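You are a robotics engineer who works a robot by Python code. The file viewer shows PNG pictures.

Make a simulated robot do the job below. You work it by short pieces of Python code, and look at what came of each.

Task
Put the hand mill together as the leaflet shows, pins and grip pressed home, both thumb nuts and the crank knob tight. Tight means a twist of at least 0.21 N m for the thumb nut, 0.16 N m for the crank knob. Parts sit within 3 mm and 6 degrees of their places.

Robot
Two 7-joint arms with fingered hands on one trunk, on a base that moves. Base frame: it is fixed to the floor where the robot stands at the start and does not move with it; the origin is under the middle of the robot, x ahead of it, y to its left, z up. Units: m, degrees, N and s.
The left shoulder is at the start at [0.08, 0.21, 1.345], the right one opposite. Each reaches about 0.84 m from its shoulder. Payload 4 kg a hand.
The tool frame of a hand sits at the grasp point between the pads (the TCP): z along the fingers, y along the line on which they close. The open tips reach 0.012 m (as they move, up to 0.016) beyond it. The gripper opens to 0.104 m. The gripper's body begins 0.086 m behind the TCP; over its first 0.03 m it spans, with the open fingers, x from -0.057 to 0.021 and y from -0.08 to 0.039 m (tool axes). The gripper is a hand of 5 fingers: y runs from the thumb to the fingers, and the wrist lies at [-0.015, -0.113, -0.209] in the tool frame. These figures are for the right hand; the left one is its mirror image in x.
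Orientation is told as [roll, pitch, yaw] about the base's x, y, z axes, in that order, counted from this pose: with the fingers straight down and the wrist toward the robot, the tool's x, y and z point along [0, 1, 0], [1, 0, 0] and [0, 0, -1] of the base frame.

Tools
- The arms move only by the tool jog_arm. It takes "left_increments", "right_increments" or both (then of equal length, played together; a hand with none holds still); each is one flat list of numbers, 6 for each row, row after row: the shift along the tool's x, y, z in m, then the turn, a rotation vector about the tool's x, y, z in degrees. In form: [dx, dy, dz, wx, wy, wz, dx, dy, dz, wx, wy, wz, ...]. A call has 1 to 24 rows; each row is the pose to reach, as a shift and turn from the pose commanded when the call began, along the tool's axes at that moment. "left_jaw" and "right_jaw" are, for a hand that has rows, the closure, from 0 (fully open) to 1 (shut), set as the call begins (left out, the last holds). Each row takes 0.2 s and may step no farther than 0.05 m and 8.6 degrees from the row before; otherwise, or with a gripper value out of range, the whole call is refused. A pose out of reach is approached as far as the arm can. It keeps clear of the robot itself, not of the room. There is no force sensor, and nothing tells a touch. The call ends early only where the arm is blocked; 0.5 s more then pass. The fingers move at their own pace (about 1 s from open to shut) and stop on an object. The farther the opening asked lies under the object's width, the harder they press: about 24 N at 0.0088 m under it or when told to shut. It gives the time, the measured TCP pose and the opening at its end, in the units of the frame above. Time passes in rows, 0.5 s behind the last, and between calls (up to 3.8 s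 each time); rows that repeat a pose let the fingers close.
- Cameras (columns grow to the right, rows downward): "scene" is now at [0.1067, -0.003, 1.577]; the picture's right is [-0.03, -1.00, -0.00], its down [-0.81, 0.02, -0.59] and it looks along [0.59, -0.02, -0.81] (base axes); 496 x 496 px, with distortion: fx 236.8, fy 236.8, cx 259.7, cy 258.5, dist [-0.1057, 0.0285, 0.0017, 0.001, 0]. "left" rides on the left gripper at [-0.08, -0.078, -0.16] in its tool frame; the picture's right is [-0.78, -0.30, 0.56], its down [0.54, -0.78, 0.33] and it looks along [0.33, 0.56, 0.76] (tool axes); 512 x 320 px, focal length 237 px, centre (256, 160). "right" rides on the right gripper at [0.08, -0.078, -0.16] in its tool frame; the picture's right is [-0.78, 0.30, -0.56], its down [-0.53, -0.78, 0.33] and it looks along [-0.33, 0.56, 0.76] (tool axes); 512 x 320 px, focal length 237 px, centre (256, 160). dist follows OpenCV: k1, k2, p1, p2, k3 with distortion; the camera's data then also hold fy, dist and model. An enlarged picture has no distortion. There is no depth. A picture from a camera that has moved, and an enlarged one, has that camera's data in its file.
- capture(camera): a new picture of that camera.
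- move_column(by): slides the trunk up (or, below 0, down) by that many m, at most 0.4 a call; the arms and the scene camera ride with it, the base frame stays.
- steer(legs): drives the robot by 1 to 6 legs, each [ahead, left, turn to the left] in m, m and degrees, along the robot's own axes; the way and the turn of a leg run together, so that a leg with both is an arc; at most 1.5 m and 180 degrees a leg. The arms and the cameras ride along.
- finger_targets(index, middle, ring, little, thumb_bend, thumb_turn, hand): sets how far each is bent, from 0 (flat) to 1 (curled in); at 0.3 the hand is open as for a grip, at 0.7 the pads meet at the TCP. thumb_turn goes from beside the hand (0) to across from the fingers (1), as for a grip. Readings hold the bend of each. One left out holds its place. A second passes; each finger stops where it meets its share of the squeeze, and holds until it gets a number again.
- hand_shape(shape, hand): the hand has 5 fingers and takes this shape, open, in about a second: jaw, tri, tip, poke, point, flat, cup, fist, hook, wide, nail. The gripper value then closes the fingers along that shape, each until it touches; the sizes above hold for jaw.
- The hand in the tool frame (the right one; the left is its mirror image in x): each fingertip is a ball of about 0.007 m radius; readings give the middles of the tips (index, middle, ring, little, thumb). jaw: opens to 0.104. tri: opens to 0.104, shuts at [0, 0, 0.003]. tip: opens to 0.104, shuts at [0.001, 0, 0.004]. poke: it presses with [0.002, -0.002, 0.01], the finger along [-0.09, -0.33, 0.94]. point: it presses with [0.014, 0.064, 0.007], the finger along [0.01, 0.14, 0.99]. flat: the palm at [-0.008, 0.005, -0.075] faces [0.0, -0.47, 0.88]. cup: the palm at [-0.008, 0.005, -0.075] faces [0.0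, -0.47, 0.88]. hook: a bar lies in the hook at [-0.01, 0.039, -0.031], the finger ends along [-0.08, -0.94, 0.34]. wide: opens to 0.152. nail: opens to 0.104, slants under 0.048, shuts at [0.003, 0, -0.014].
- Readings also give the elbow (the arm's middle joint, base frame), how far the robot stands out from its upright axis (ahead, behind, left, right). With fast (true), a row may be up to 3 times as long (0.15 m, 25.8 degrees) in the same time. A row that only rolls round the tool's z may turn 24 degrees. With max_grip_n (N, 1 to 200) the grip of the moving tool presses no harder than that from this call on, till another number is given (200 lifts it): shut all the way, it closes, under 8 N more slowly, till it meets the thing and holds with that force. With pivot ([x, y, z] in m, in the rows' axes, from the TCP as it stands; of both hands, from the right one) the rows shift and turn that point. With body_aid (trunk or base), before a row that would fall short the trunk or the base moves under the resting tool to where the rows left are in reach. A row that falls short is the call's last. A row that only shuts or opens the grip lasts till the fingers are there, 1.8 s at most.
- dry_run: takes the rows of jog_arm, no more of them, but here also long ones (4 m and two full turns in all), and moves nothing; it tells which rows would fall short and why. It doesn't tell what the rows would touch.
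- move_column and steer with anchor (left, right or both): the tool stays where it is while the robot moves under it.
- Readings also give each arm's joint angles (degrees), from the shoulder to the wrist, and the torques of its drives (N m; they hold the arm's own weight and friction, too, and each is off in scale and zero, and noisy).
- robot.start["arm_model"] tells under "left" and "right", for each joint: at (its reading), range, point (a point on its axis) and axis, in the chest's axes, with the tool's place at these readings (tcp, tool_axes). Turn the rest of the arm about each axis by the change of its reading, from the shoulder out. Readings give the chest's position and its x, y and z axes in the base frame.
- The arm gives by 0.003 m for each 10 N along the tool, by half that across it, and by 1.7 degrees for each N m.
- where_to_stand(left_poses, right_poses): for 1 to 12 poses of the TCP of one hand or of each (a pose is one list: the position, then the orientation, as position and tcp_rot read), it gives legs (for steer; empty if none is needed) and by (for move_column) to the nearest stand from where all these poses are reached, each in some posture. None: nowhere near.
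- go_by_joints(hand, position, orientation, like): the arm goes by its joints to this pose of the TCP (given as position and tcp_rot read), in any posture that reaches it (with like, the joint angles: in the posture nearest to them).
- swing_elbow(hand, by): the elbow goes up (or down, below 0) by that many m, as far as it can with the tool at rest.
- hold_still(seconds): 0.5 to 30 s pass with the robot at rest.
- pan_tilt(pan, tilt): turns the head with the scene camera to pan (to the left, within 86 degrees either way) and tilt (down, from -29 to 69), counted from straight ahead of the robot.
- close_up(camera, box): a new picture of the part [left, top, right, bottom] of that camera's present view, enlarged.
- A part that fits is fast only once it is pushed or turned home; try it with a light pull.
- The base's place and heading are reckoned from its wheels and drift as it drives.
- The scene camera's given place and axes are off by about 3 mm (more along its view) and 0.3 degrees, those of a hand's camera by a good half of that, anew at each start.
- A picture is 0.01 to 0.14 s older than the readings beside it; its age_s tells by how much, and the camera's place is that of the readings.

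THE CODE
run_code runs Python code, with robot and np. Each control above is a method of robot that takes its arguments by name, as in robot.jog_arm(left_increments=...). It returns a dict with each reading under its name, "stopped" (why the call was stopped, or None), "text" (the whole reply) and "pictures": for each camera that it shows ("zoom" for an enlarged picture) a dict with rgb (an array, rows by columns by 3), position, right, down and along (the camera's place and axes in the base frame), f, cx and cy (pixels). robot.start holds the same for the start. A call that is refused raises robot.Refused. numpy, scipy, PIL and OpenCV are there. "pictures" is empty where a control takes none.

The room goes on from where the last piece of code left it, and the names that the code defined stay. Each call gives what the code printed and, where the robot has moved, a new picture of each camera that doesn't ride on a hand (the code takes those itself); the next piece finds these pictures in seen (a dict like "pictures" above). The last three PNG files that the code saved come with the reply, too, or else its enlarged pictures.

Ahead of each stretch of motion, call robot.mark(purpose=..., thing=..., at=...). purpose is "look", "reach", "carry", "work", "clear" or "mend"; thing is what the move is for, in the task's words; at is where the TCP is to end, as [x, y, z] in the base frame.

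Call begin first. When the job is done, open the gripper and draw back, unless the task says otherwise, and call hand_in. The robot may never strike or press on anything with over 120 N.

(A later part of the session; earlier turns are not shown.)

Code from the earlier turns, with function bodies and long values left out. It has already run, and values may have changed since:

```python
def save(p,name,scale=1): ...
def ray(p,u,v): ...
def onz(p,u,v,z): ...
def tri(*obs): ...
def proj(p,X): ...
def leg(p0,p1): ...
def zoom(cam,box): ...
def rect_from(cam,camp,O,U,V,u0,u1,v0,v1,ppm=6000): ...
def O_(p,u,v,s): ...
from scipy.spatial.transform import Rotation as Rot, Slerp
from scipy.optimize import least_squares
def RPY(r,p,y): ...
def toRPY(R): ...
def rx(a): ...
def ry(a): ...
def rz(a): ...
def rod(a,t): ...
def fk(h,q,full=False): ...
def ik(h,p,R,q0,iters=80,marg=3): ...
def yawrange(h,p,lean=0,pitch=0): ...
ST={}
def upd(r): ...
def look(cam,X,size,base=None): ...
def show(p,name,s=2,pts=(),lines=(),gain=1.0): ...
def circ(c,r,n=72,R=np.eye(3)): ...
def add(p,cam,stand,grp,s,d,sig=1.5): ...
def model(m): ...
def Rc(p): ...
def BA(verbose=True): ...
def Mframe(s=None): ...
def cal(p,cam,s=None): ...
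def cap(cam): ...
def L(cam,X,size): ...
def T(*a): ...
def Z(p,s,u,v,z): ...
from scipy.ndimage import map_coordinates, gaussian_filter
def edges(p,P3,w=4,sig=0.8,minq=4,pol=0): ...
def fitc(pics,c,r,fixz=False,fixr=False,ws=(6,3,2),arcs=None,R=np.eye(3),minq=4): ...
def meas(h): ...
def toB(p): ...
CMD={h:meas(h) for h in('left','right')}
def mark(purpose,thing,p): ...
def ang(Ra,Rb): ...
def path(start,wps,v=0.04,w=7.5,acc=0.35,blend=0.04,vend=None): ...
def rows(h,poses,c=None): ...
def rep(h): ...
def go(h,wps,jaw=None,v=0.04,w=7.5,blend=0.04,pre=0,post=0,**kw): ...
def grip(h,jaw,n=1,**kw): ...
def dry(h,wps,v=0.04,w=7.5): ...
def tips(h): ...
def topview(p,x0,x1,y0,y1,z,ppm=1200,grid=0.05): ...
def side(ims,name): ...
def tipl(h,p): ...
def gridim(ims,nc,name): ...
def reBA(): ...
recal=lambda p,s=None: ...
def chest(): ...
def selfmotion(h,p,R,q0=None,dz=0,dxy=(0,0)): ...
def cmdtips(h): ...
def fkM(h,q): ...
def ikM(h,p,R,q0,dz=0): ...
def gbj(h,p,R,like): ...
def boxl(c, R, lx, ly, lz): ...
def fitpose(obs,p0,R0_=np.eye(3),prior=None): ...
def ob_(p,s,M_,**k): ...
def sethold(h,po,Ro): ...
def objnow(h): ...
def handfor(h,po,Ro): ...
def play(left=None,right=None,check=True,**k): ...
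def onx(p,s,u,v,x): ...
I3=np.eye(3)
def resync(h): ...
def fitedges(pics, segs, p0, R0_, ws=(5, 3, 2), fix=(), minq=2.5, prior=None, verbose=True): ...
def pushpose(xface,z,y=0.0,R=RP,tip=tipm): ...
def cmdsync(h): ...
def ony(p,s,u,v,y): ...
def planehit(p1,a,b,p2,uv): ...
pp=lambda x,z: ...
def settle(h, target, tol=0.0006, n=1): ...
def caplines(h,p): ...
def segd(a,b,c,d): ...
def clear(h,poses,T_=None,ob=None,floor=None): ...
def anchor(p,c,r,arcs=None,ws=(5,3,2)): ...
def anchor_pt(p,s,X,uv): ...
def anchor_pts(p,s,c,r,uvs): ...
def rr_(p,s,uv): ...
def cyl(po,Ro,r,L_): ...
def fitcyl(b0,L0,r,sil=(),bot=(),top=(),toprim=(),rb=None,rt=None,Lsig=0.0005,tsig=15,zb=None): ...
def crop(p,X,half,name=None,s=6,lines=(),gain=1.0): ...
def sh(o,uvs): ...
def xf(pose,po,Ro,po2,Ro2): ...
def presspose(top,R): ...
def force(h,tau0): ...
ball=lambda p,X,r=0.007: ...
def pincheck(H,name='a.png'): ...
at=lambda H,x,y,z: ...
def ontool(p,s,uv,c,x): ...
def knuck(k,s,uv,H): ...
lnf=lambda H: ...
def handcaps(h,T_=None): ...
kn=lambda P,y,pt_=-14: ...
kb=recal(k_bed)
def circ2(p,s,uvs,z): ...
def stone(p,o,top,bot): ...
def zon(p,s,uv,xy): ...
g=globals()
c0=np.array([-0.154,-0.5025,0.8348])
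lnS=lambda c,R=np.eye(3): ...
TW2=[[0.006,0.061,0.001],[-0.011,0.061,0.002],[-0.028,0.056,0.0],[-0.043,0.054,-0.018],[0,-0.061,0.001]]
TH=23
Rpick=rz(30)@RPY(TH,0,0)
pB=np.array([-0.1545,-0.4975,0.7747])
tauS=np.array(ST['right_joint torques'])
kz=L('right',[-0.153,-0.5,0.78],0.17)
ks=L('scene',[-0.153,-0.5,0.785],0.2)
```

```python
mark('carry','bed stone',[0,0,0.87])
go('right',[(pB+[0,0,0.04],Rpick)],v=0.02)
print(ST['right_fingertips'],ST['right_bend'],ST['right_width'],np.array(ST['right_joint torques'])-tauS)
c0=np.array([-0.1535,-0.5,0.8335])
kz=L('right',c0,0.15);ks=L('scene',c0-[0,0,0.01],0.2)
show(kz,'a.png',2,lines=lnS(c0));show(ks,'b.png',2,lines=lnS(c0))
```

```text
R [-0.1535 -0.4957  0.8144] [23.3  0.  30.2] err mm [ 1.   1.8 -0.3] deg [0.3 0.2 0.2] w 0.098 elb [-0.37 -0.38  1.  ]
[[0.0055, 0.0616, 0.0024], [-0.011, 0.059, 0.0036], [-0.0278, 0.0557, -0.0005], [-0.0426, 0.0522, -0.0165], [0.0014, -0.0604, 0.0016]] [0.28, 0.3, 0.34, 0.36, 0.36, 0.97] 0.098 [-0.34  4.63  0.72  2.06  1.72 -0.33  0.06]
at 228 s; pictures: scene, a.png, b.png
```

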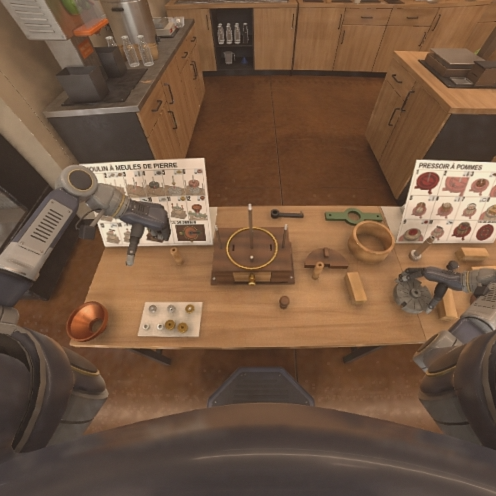

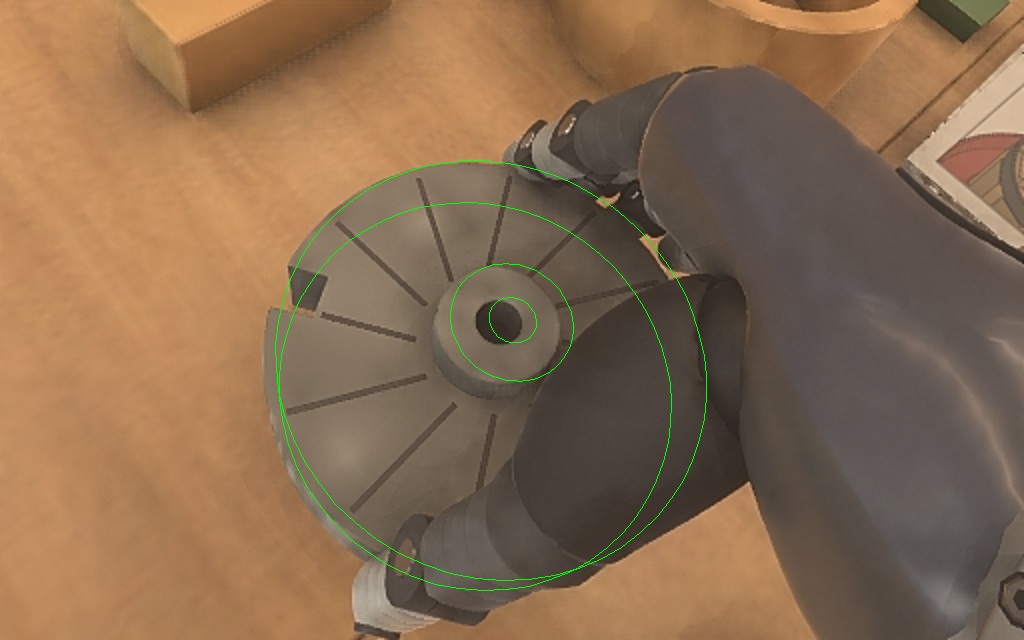

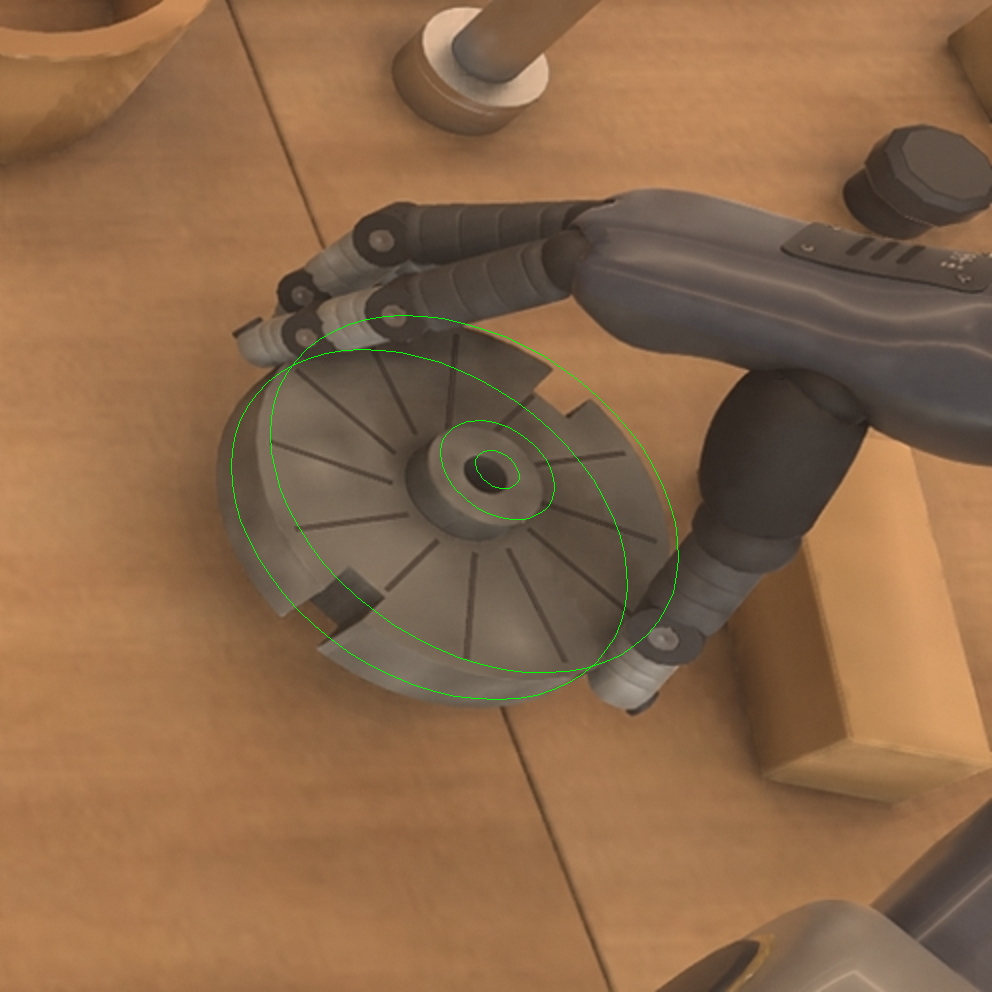

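```python
def darkline(p,P3,w):
    img=gaussian_filter(p['rgb'].astype(float).sum(2),0.8);H_,W_=img.shape
    uv=np.array([proj(p,X) for X in P3]);t=uv[-1]-uv[0];t/=np.linalg.norm(t);nn=np.array([t[1],-t[0]]);s=np.arange(-w-4,w+4.01,0.25);out=[]
    for i,c in enumerate(uv):
        pts=c+s[:,None]*nn
        if pts.min()<1 or pts[:,0].max()>W_-2 or pts[:,1].max()>H_-2: continue
        v=map_coordinates(img,[pts[:,1],pts[:,0]],order=1);k=12
        sc=np.minimum(v[:-2*k],v[2*k:])-v[k:-k];j=sc.argmax()
        if sc[j]>18 and 0<j<len(sc)-1 and abs(v[j]-v[j+2*k])<25: out.append((i,pts[j+k],nn))
    return out
GRV=[np.array([rz(30*k)@[s,0.004,-0.0123] for s in np.linspace(0.022,0.048 if k%6 else 0.04,14)]) for k in range(12)]
CIR=[circ([0,0,0],0.0057,60),circ([0,0,0],0.0148,60)]
def fitbed(pics,p0,R,ws=(10,6,3,2),fix=()):
    p0=np.array(p0,float);free=[i for i in range(6) if i not in fix]
    for w in ws:
        E=[]
        for p in pics:
            for Pl in GRV: E+=[(p,Pl[i],pt,nn) for i,pt,nn in darkline(p,p0+Pl@R.T,w)]
            for Pl in CIR: E+=[(p,Pl[i],pt,nn) for i,pt,nn in edges(p,p0+Pl@R.T,min(w,4),minq=4)]
        def f(y):
            x=np.zeros(6);x[free]=y;RR=Rot.from_rotvec(x[3:]).as_matrix()@R
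            return np.array([(proj(p,p0+x[:3]+RR@X)-pt)@nn for p,X,pt,nn in E])
        s=least_squares(f,np.zeros(len(free)),loss='cauchy',f_scale=0.4,x_scale=np.array([1e-3]*3+[1e-2]*3)[free]);x=np.zeros(6);x[free]=s.x
        p0=p0+x[:3];R=Rot.from_rotvec(x[3:]).as_matrix()@R
    print('fit',np.round(p0,4),np.round(Rot.from_matrix(R).as_euler('zyx',degrees=True),2),'axis',np.round(np.degrees(R[:2,2]),2),'med',np.round(np.median(np.abs(s.fun)),2),len(E))
    return p0,R
lnG=lambda c,R:[c+G@R.T for G in GRV]+lnS(c,R)
print('flat ref');fitbed([kb if 'kb' in g else ks],[-0.157,-0.5053,0.7948],rz(-55.2))
a1=fitbed([kz],[-0.156,-0.4975,0.8335],rz(-52.4));a2=fitbed([ks],[-0.1545,-0.497,0.8335],rz(-52.4))
show(kz,'a.png',2,lines=lnG(*a1));show(ks,'b.png',2,lines=lnG(*a2))
```

```text
flat ref
fit [-0.1542 -0.5097  0.7878] [-53.62  -0.43  -0.22] axis [-0.43  0.22] med 0.25 285
fit [-0.1552 -0.4977  0.8303] [-52.34  -1.59  -0.57] axis [-1.59  0.57] med 0.25 233
fit [-0.1519 -0.5014  0.8263] [-52.23  -1.26  -1.19] axis [-1.26  1.19] med 0.25 272
at 228 s; pictures: a.png, b.png
```

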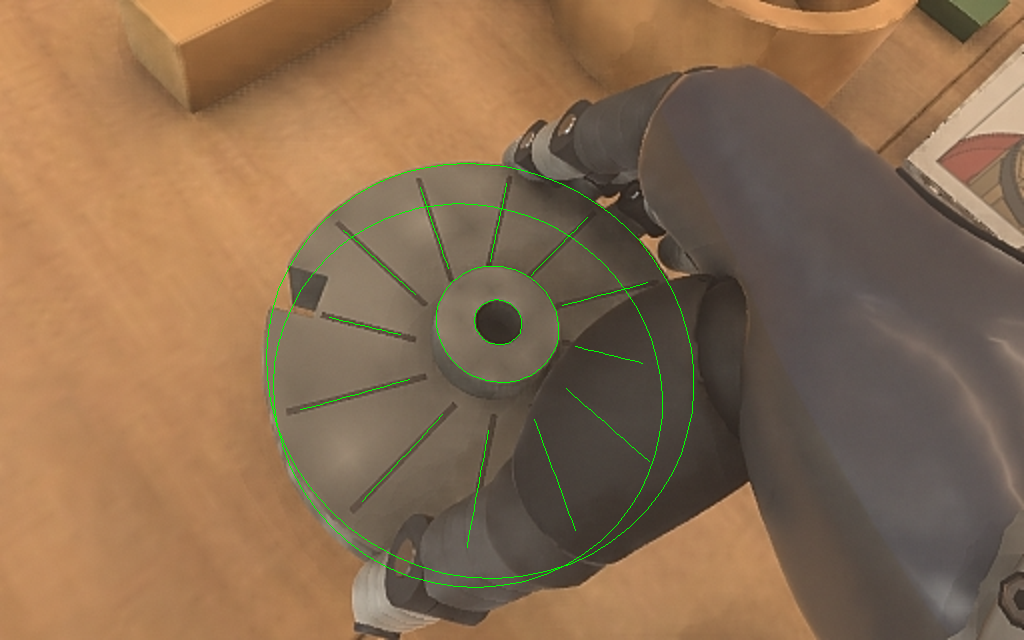

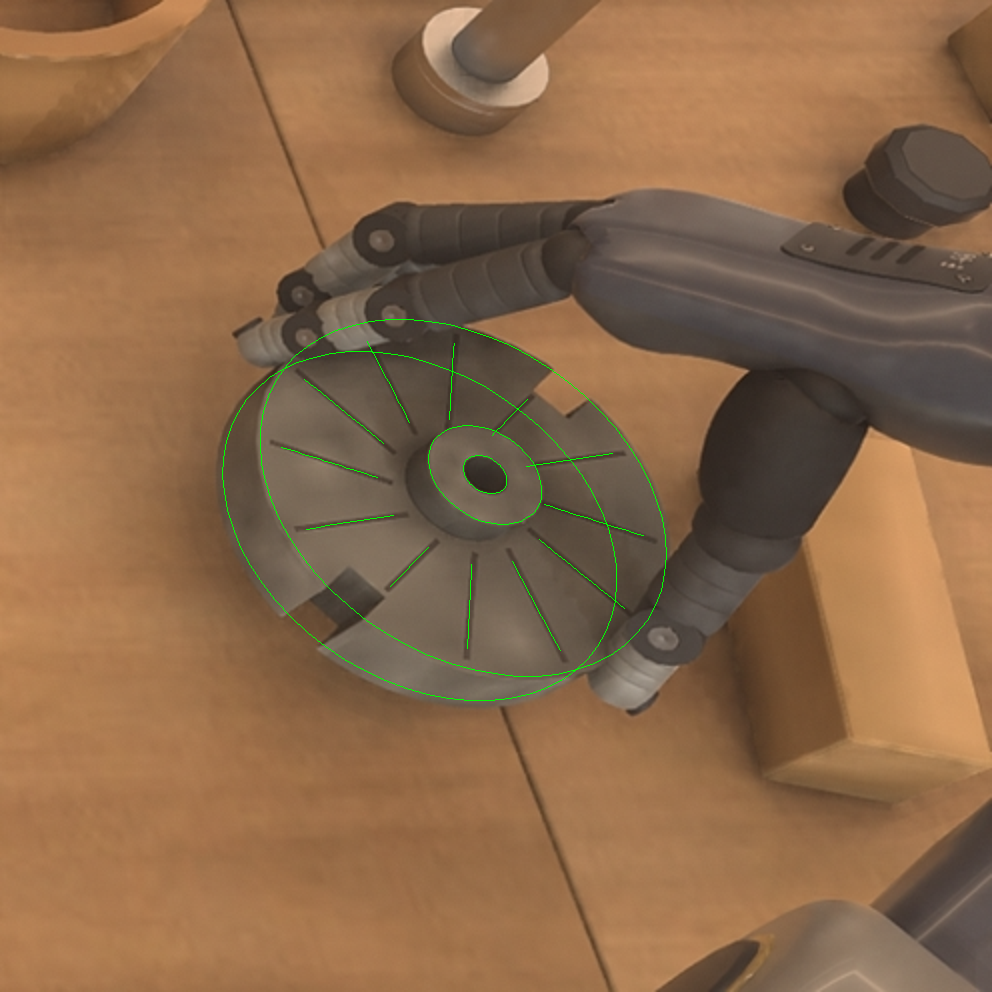

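```python
GRV=[G*[0.991,0.991,0.991] for G in GRV];CIR=[C_*0.991 for C_ in CIR]
a1=fitbed([kz],*a1);a2=fitbed([ks],*a2)
n_=[Z(ks,2,u,v,a2[0][2]-0.0123) for u,v in[(535,392),(567,417),(350,567),(384,597)]]
d_=(n_[0]+n_[1]-n_[2]-n_[3]);print('notch dir',np.degrees(np.arctan2(d_[1],d_[0])))
Rst=Rot.from_rotvec(np.radians([-0.8,-1.2,0])).as_matrix()@rz(np.degrees(np.arctan2(d_[1],d_[0])))
sethold('right',a1[0],Rst)
hv=handfor('right',[0,0,1.045+0.015+0.0345],I3);print(hv[0],toRPY(hv[1]))
mark('carry','bed stone',handfor('right',[0,0,0.8883],I3)[0])
go('right',[(pB+[0,0.01,0.13],Rpick),(np.array([-0.07,-0.24,1.075]),rz(58)@RPY(TH,0,0)),(hv[0]+[0,-0.05,0.008],hv[1]),hv],v=0.035,w=6,blend=0.06)
print(ST['right_fingertips'],ST['right_joint angles'])
c0,R0=objnow('right')
kz=L('right',c0,0.15);ks=L('scene',c0-[0,0,0.03],0.22);kw=cap('right');kl=cap('left')
a1=fitbed([kz],c0,R0);a2=fitbed([ks],c0,R0)
SP=[np.array([[0,0,0.854],[0,0,1.045]]),circ([0,0,1.045],0.004),circ([0,0,0.86],0.077),circ([0,0.0977,0.9635],0.004),circ([0,-0.0977,0.9635],0.004),circ([0.0494,0,0.876],0.0048),circ([-0.0494,0,0.876],0.0048)]
show(kw,'a.png',2,lines=lnS(*a1)+SP);show(ks,'b.png',2,lines=lnG(*a2)+SP);show(kl,'c.png',2,lines=lnS(*a1)+SP)
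```

```text
fit [-0.1559 -0.498   0.8317] [-52.35  -1.64  -0.53] axis [-1.64  0.53] med 0.25 233
fit [-0.1542 -0.4972  0.8318] [-52.21  -1.27  -1.24] axis [-1.27  1.24] med 0.24 272
notch dir -53.65644178404311
[-0.0008  0.0031  1.0772] [24.5955  0.6338 83.9008]
R [0.0004 0.0052 1.076 ] [24.9  0.4 83.8] err mm [ 1.2  2.1 -1.2] deg [ 0.3  0.3 -0.1] w 0.0928 elb [-0.15 -0.28  1.18]
[[0.006, 0.0534, 0.005], [-0.0102, 0.0533, 0.0042], [-0.0287, 0.0556, -0.0001], [-0.0425, 0.0545, -0.0176], [-0.0001, -0.0553, 0.0021]] [4.8, 78.8, -53.7, 43.6, 98.1, -96.6, -37.3]
fit [-0.0022 -0.0066  1.1078] [  6.49 -14.66 -21.22] axis [-14.5   20.06] med 0.59 59
fit [-0.273  -0.0079  1.3375] [-52.05  23.88  -6.12] axis [23.19  5.58] med 0.06 14
at 233 s; pictures: scene, a.png, b.png, c.png
```

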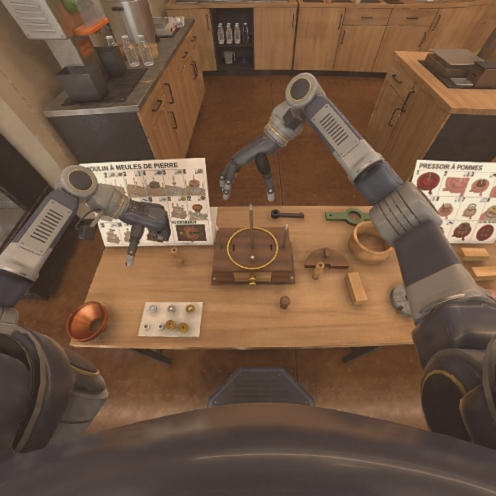

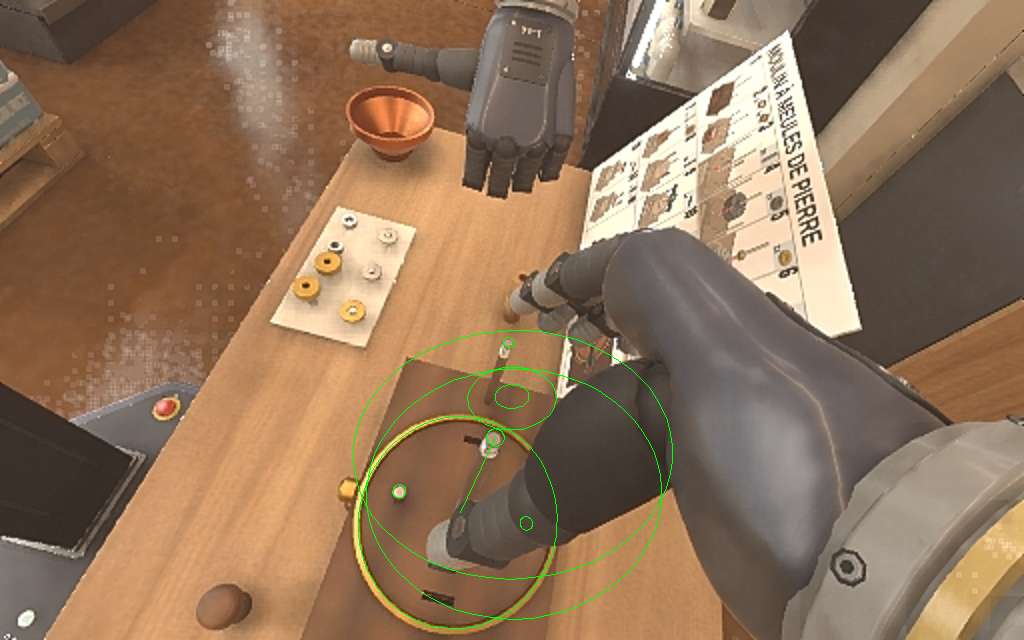

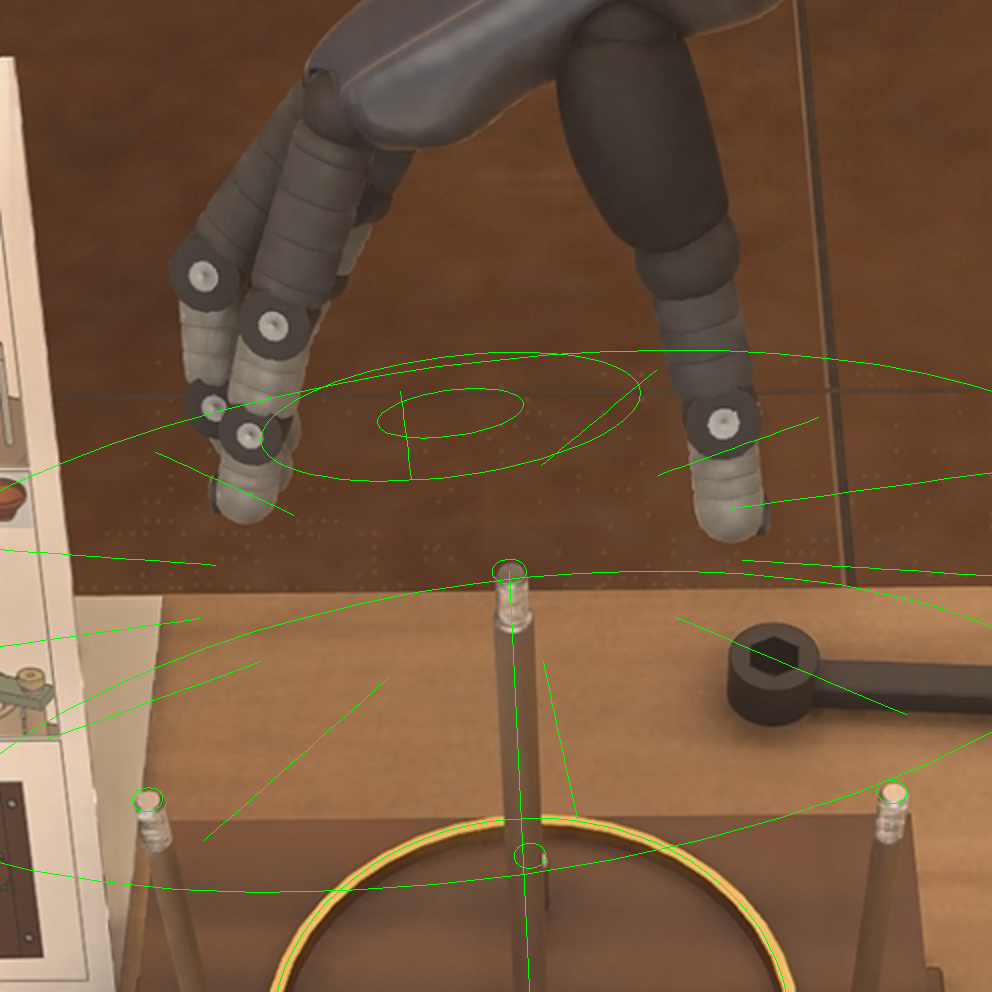

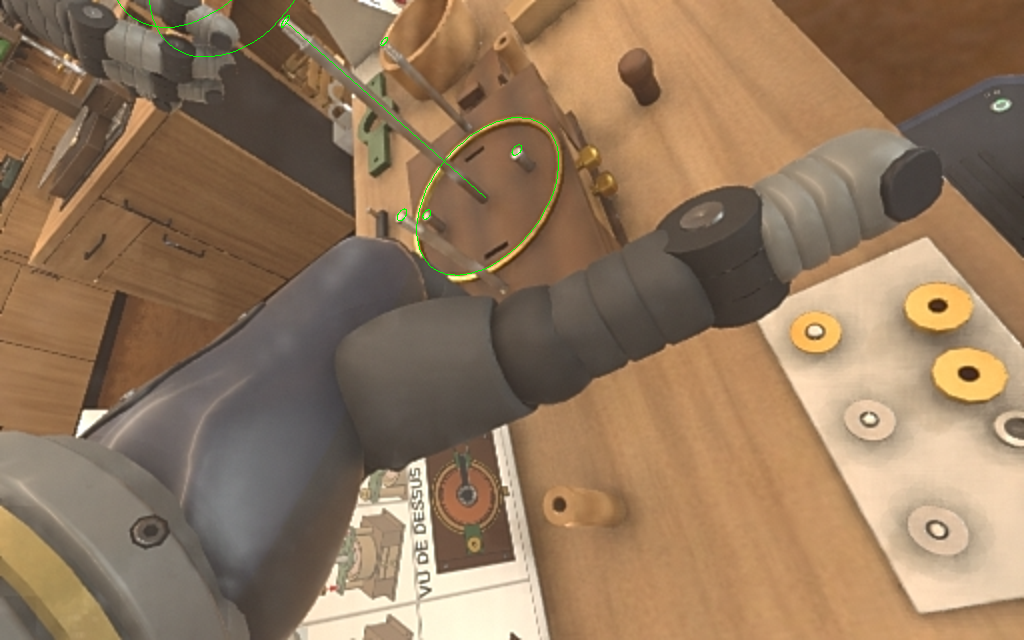

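```python
ks=L('scene',[-0.15,-0.47,0.78],0.3);show(ks,'a.png',2,lines=lnS(np.array([-0.1529,-0.4998,0.7948])))
print(robot.start['text'][:6000])
```

```text
t: 0.0
left_position: [0.4888, 0.0634, 1.1511]
left_tcp_rot: [0.0, 0.2, 0.0]
left_width: 0.1035
left_shape: jaw
left_bend: [0.3, 0.3, 0.3, 0.3, 0.3, 0.97]
left_fingertips: [[-0.0059, 0.0587, 0.0029], [0.0109, 0.0593, 0.0029], [0.0283, 0.0597, -0.0002], [0.0425, 0.0571, -0.0195], [0.0002, -0.0591, 0.0025]]
left_joint angles: [-43.7, 41.6, 24.1, 107.8, -28.9, -106.6, 1.6]
left_joint torques: [0.23, 7.57, -0.71, 2.24, -0.06, 1.1, -0.07]
left_elbow: [0.2106, 0.0765, 1.1066]
right_position: [0.4059, -0.2821, 1.1161]
right_tcp_rot: [0.1, 0.1, 0.0]
right_width: 0.1037
right_shape: jaw
right_bend: [0.3, 0.3, 0.3, 0.3, 0.3, 0.97]
right_fingertips: [[0.0059, 0.0579, 0.0033], [-0.0104, 0.0593, 0.0042], [-0.0279, 0.059, -0.0009], [-0.0428, 0.057, -0.0182], [0.0003, -0.059, 0.0015]]
right_joint angles: [-5.6, 24.3, 31.2, 127.9, 4.1, -115.3, -24.2]
right_joint torques: [0.07, 7.15, -0.21, 2.58, 0.33, 0.55, -0.05]
right_elbow: [0.1857, -0.1896, 1.0618]
trunk travel left (down, up): [-0.72, 0.12]
robot x, y, heading: [0.0004, -0.0021, 0.1]
stands out: [0.565, 0.27, 0.3, 0.344]
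chest position: [0.0036, -0.0014, 1.3437]
chest axes: [[1.0, 0.0, -0.0022], [0.0, 1.0, 0.0006], [0.0022, -0.0006, 1.0]]
head pan, tilt: [-1.5, 53.9]
at 233 s; pictures: a.png
```

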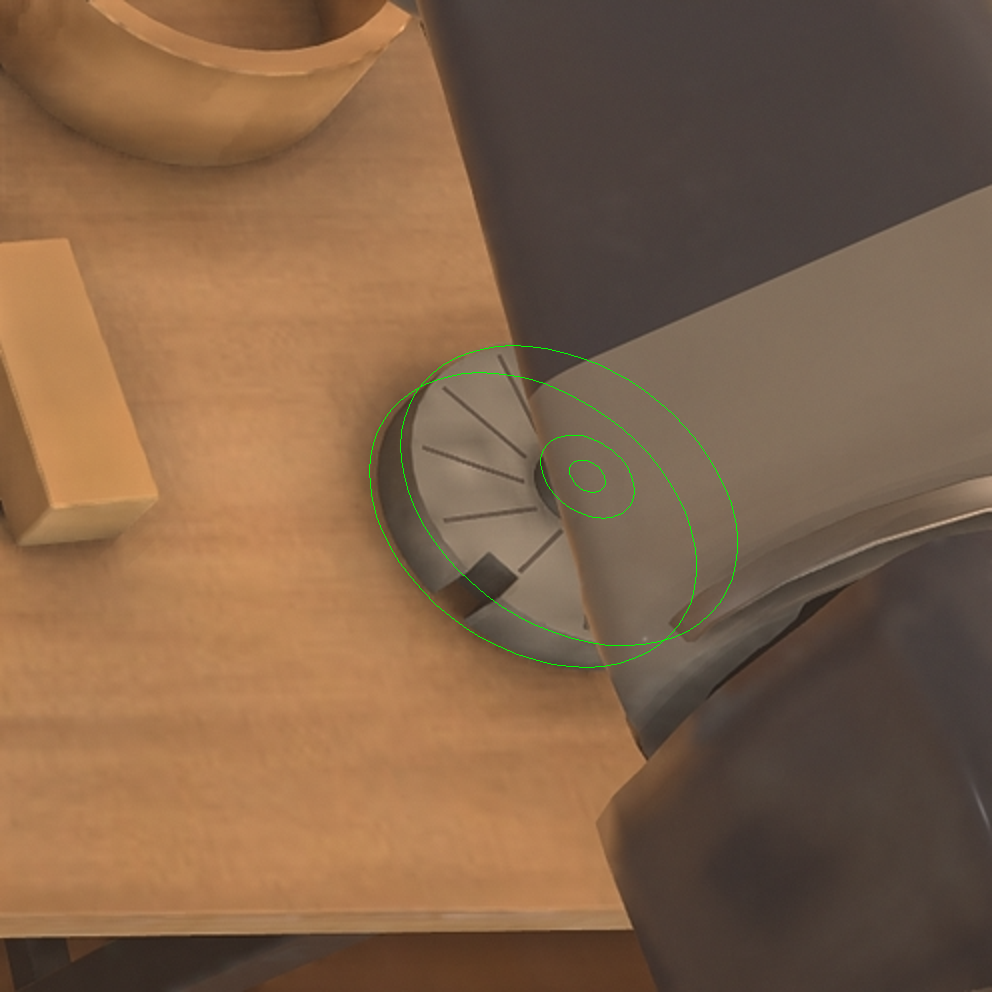

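```python
TH=24;Rpick=rz(30)@RPY(TH,0,0);pB=np.array([-0.1535,-0.4995,0.7747])
mark('mend','bed stone',pB)
go('right',[(np.array([-0.07,-0.24,1.05]),rz(58)@RPY(TH,0,0)),(pB+[0,0.01,0.11],Rpick),(pB+[0,0,0.04],Rpick)],jaw=0.06,v=0.045,w=7.5,blend=0.06)
c0=np.array([-0.152,-0.503,0.7948]);R0=rz(-52.4)
kz=L('right',c0,0.15);ks=L('scene',c0,0.2)
a1=fitbed([kz],c0,R0);a2=fitbed([ks],c0,R0)
show(kz,'a.png',2,lines=lnG(*a1));show(ks,'b.png',2,lines=lnG(*a2))
```

```text
right 35 right hand would fall short: row 4, 5, 6, 7, 8, 9, 10, 11, 12, 13, 14, 15, 16, 17, 18, 19, 20, 21, 22, 23, 24 (row 4: joint 4, 6 at its end (1 is at the shoulder); short by 0.013 m and 8.0 degrees; the last pose is in reach with the trunk moved by -0.35 m; with body_aid the robot looks for a place from which the rows are in reach)
right fingertips at the last pose, as now bent (base frame): [[0.858, 0.255, 0.841], [0.872, 0.264, 0.841], [0.888, 0.27, 0.838], [0.904, 0.272, 0.822], [0.813, 0.344, 0.795]]
Traceback (most recent call last):
  File "code137", line 3, in <module>
    go('right',[(np.array([-0.07,-0.24,1.05]),rz(58)@RPY(TH,0,0)),(pB+[0,0.01,0.11],Rpick),(pB+[0,0,0.04],Rpick)],jaw=0.06,v=0.045,w=7.5,blend=0.06)
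    ~~^^^^^^^^^^^^^^^^^^^^^^^^^^^^^^^^^^^^^^^^^^^^^^^^^^^^^^^^^^^^^^^^^^^^^^^^^^^^^^^^^^^^^^^^^^^^^^^^^^^^^^^^^^^^^^^^^^^^^^^^^^^^^^^^^^^^^^^^^^^^^^
  File "code27", line 60, in go
    return play(**{h:ps,h[0]+'j':jaw},**kw)
  File "code44", line 9, in play
    if 'every row is in reach' not in t: print(h,n,t[:900]);raise RuntimeError('dry run')
                                                            ^^^^^^^^^^^^^^^^^^^^^^^^^^^^^
RuntimeError: dry run
at 233 s; pictures: scene
```

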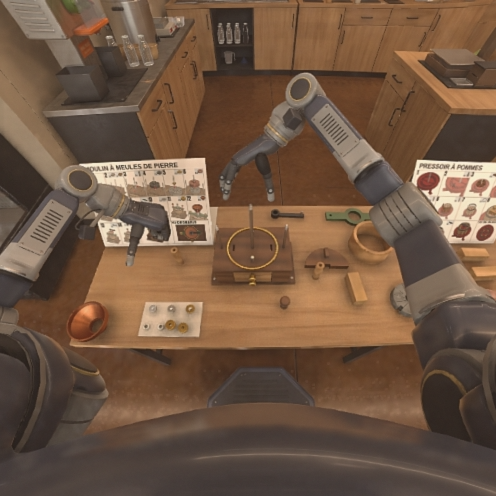

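```python
R0=np.array([[0,1,0],[1,0,0],[0,0,-1.]])
print(toRPY(CMD['right'][1]),toRPY(meas('right')[1]))
# list globals that helpers rely on, so that I don't overwrite them
used=set()
import types
for k,v in list(g.items()):
    if isinstance(v,types.FunctionType):
        def names(co):
            s=set(co.co_names)
            for c in co.co_consts:
                if isinstance(c,types.CodeType): s|=names(c)
            return s
        used|={n for n in names(v.__code__) if n in g}
print(sorted(used))
```

```text
[24.5955  0.6338 83.9008] [24.9     0.4    83.8372]
['AMn', 'BA', 'CAL', 'CIR', 'CMD', 'CUR', 'FREE', 'GRV', 'HOLD', 'Image', 'ImageDraw', 'L', 'MP', 'Mframe', 'OBS', 'OBST', 'R0', 'RPL', 'RPY', 'Rc', 'Rot', 'Rp', 'ST', 'STAND', 'Slerp', 'T', 'Z', 'ZT', '_hc', '_play', '_play2', 'ang', 'c_', 'cal', 'cap', 'chest', 'circ', 'cmdtips', 'crop', 'cv2', 'darkline', 'edges', 'fitc', 'fk', 'force', 'gaussian_filter', 'handcaps', 'ik', 'json', 'least_squares', 'lnS', 'look', 'map_coordinates', 'mark', 'meas', 'model', 'np', 'ony', 'onz', 'path', 'play', 'proj', 'ray', 're', 'rep', 'robot', 'rod', 'rows', 'rr_', 'rx', 'ry', 'rz', 'save', 'segd', 'sh', 'show', 'tau0', 'tipL', 'tipP', 'tipV', 'tips', 'toB', 'toRPY', 'tri', 'upd', 'x', 'zoom']
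at 233 s; pictures: none, as the robot has not moved
```

```python
TH=24;Rpick=rz(30)@RPY(TH,0,0);pB=np.array([-0.1535,-0.4995,0.7747])
mark('mend','bed stone',pB)
go('right',[(np.array([-0.07,-0.24,1.05]),rz(58)@RPY(TH,0,0)),(pB+[0,0.01,0.11],Rpick),(pB+[0,0,0.04],Rpick)],jaw=0.06,v=0.045,w=7.5,blend=0.06)
c0=np.array([-0.152,-0.503,0.7948]);Ro=rz(-52.4)
kz=L('right',c0,0.15);ks=L('scene',c0,0.2)
a1=fitbed([kz],c0,Ro);a2=fitbed([ks],c0,Ro)
show(kz,'a.png',2,lines=lnG(*a1));show(ks,'b.png',2,lines=lnG(*a2))
tauE=np.array(ST['right_joint torques'])
```

```text
R [-0.1545 -0.5012  0.8141] [24.1  0.2 30. ] err mm [-1.  -1.7 -0.6] deg [-0.   0.2  0. ] w 0.1422 elb [-0.43 -0.44  1.03]
fit [-0.1533 -0.5043  0.7964] [-52.17  -0.97   0.23] axis [-0.97 -0.23] med 0.25 251
fit [-0.1531 -0.5035  0.7958] [-51.92  -0.35  -0.39] axis [-0.35  0.39] med 0.26 281
at 237 s; pictures: scene, a.png, b.png
```

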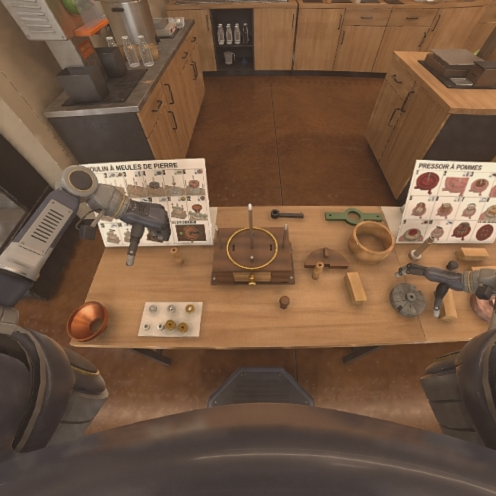

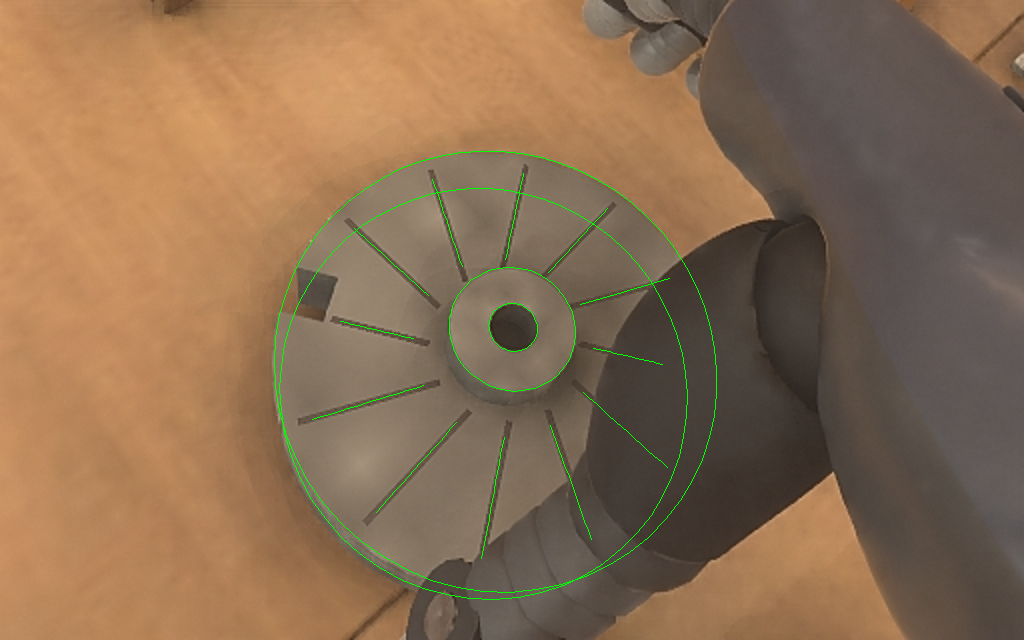

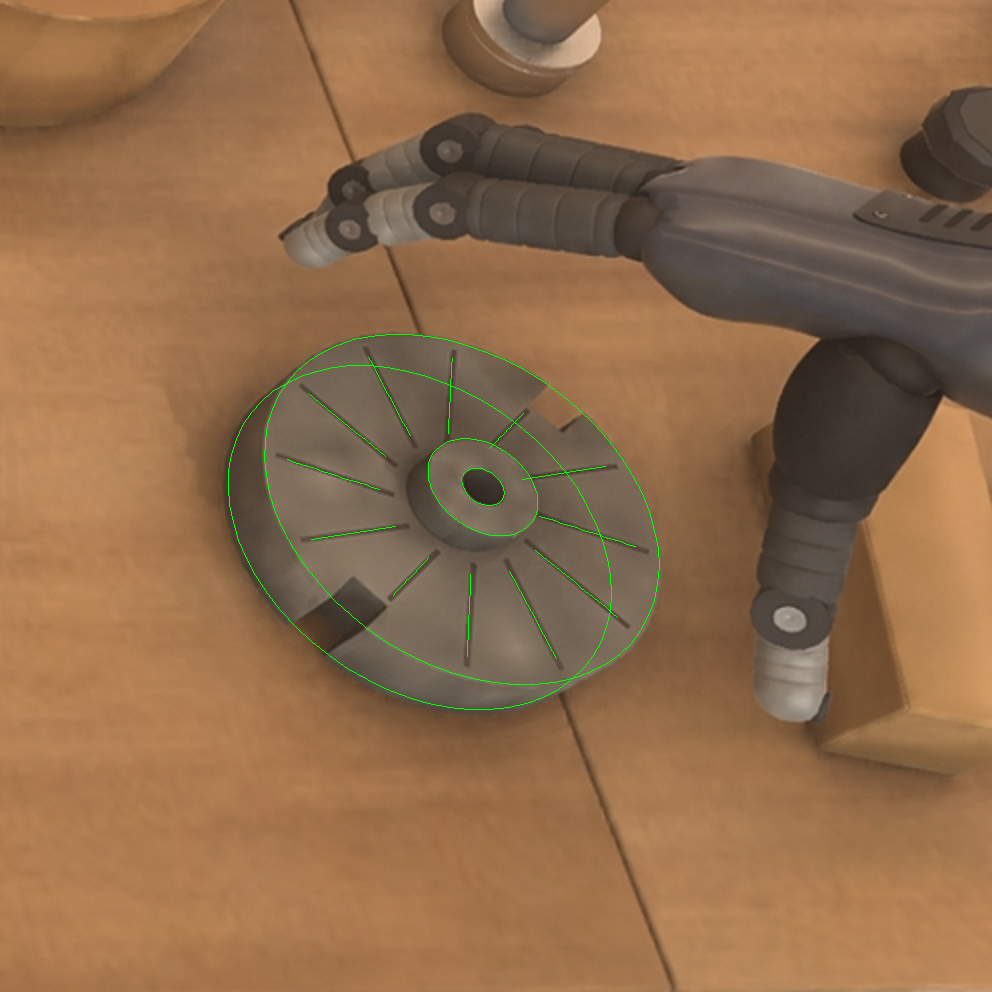

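```python
pB=np.array([-0.155,-0.4996,0.7742])
go('right',[(pB,Rpick)],v=0.025)
grip('right',1.0,max_grip_n=200)
print(ST['right_fingertips'],ST['right_bend'],ST['right_width'])
def inhand(fit=fitbed,c=None,Ro=None):
    c,Ro=objnow('right') if c is None else (c,Ro)
    k=L('right',c,0.15);a=fit([k],c,Ro);sethold('right',*a);p,R=meas('right');print('t',ST['t'],'rel',np.round((a[0]-p)*1000,1),ST['right_width']);return k,a
kz0,a0=inhand(c=a1[0],Ro=a1[1])
mark('carry','bed stone',[0,0,0.87])
go('right',[(pB+[0,0,0.022],Rpick)],v=0.015)
print(ST['right_fingertips'],ST['right_bend'],ST['right_width'],np.array(ST['right_joint torques'])-tauE)
kz,a1=inhand()
upd(robot.hold_still(seconds=1.0))
kz,a1=inhand()
print(ST['right_fingertips'],ST['right_bend'],ST['right_width'],np.array(ST['right_joint torques'])-tauE)
ks=L('scene',a1[0],0.2)
show(kz,'a.png',2,lines=lnG(*a1));show(ks,'b.png',2)
```

```text
R [-0.1549 -0.4997  0.7741] [23.9  0.2 29.8] err mm [ 0.1 -0.1 -0.1] deg [-0.2  0.1 -0.2] w 0.1422 elb [-0.41 -0.44  1.03]
R [-0.1514 -0.4985  0.7749] [23.7 -0.7 29.9] err mm [3.6 1.1 0.7] deg [ 0.1 -0.8 -0.1] w 0.1093 elb [-0.42 -0.44  1.03]
[[0.0068, 0.0597, 0.0024], [-0.0106, 0.0547, 0.0033], [-0.0275, 0.0617, -0.0012], [-0.0426, 0.0526, -0.0165], [0.0007, -0.0669, -0.0028]] [0.29, 0.33, 0.29, 0.36, 0.04, 0.97] 0.1093
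fit [-0.1554 -0.5035  0.7959] [-51.72  -0.67   0.42] axis [-0.67 -0.42] med 0.25 217
t 240.8 rel [-4. -5. 21.] 0.1093
R [-0.1544 -0.5005  0.7958] [24.2  0.2 29.9] err mm [ 0.6 -0.9 -0.4] deg [ 0.1  0.3 -0.1] w 0.1074 elb [-0.42 -0.44  1.03]
[[0.0071, 0.0585, 0.0028], [-0.0123, 0.0574, 0.0045], [-0.0264, 0.0543, 0.0002], [-0.0427, 0.0506, -0.0166], [0.0002, -0.0627, 0.0006]] [0.3, 0.32, 0.34, 0.37, 0.38, 0.97] 0.1074 [-0.18  2.02  0.58  0.52  0.93 -0.36  0.08]
fit [-0.1554 -0.5032  0.8128] [-52.27   0.35  -1.46] axis [0.35 1.46] med 0.25 227
t 242.0 rel [-1.  -2.7 17. ] 0.1074
fit [-0.1546 -0.5028  0.8125] [-53.17   0.51   0.37] axis [ 0.51 -0.37] med 0.25 226
t 243.0 rel [-0.3 -2.4 16.8] 0.0964
[[0.0065, 0.0599, 0.002], [-0.0121, 0.059, 0.0036], [-0.0275, 0.0545, 0.0], [-0.0427, 0.0506, -0.0166], [0.0007, -0.0605, 0.0004]] [0.3, 0.31, 0.33, 0.37, 0.36, 0.97] 0.0964 [-0.2   2.63  0.55  0.44  0.96 -0.38  0.1 ]
at 243 s; pictures: scene, a.png, b.png
```

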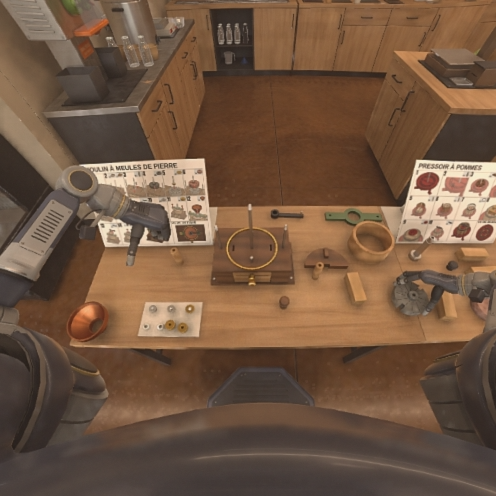

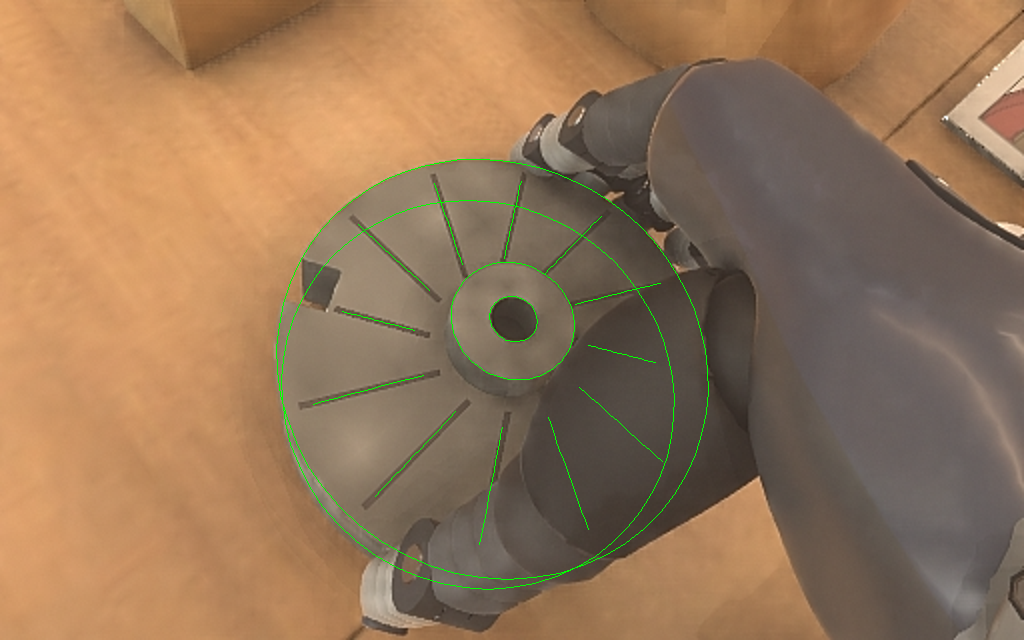

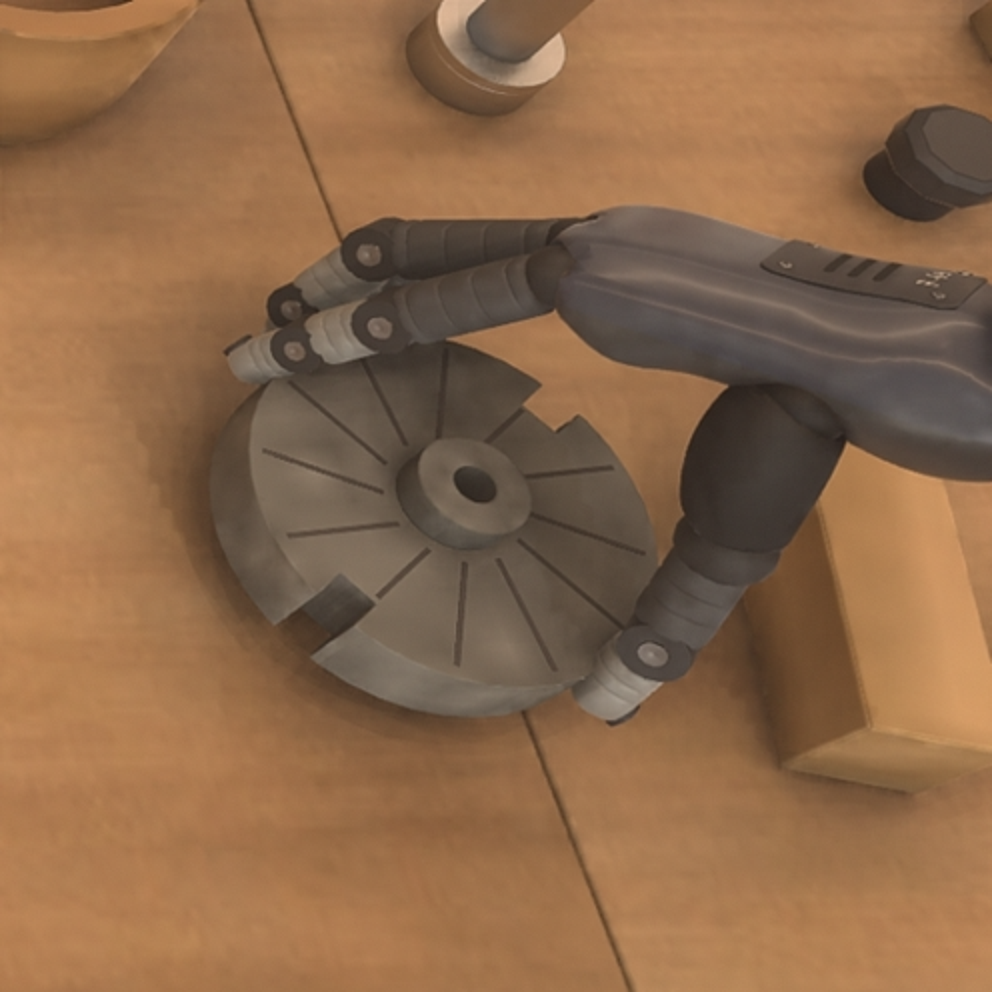

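```python
pB_=np.array([-0.1545,-0.4975,0.7747]);Rp_=rz(30)@RPY(23,0,0)
ps=path((pB_+[0,0,0.04],Rp_),[(pB_+[0,0.01,0.13],Rp_),(np.array([-0.07,-0.24,1.075]),rz(58)@RPY(23,0,0)),(hv[0]+[0,-0.05,0.008],hv[1]),hv],0.035,6,blend=0.06)
print(len(ps),[np.round((p-pB_)*1000).tolist() for p,R in ps[:7]])
r=robot.capture(camera='right');print({k:v for k,v in r.items() if k not in('pictures','text')});print(r['text'][:500])
kz,a1=inhand()
```

```text
22 [[0.0, 1.0, 51.0], [-0.0, 4.0, 73.0], [1.0, 11.0, 103.0], [5.0, 25.0, 130.0], [12.0, 45.0, 153.0], [21.0, 72.0, 173.0], [30.0, 99.0, 191.0]]
{'stopped': None, 'taken': ''}
taken
fit [-0.1547 -0.5028  0.8128] [-53.18   0.57   0.39] axis [ 0.57 -0.39] med 0.25 227
t 243.0 rel [-0.4 -2.5 17.1] 0.0964
at 243 s; pictures: 655_zoom.png
```

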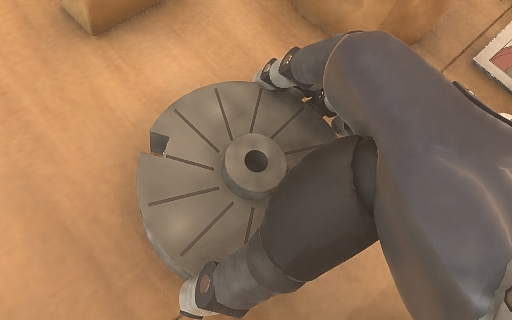

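```python
for i in range(2):
    upd(robot.hold_still(seconds=1.0))
    kz,a1=inhand();print(ST['right_fingertips'],ST['right_bend'])
ks=L('scene',a1[0],0.2)
show(kz,'a.png',2,lines=lnG(*a1));show(ks,'b.png',2)
```

```text
fit [-0.1544 -0.5021  0.8119] [-53.22  -0.16   0.76] axis [-0.16 -0.76] med 0.24 227
t 244.0 rel [-0.1 -1.8 16.3] 0.099
[[0.0065, 0.0599, 0.002], [-0.0105, 0.0592, 0.004], [-0.0269, 0.0561, -0.0004], [-0.0427, 0.0506, -0.0166], [-0.0004, -0.0602, 0.0015]] [0.29, 0.3, 0.33, 0.37, 0.38, 0.97]
fit [-0.1544 -0.5025  0.8119] [-52.8   -0.39   0.66] axis [-0.39 -0.66] med 0.25 225
t 245.0 rel [-0.1 -2.2 16.3] 0.099
[[0.0065, 0.0599, 0.002], [-0.0105, 0.0592, 0.004], [-0.0269, 0.0561, -0.0004], [-0.0427, 0.0506, -0.0166], [-0.0007, -0.0601, 0.0006]] [0.29, 0.3, 0.33, 0.37, 0.37, 0.97]
at 245 s; pictures: scene, a.png, b.png
```

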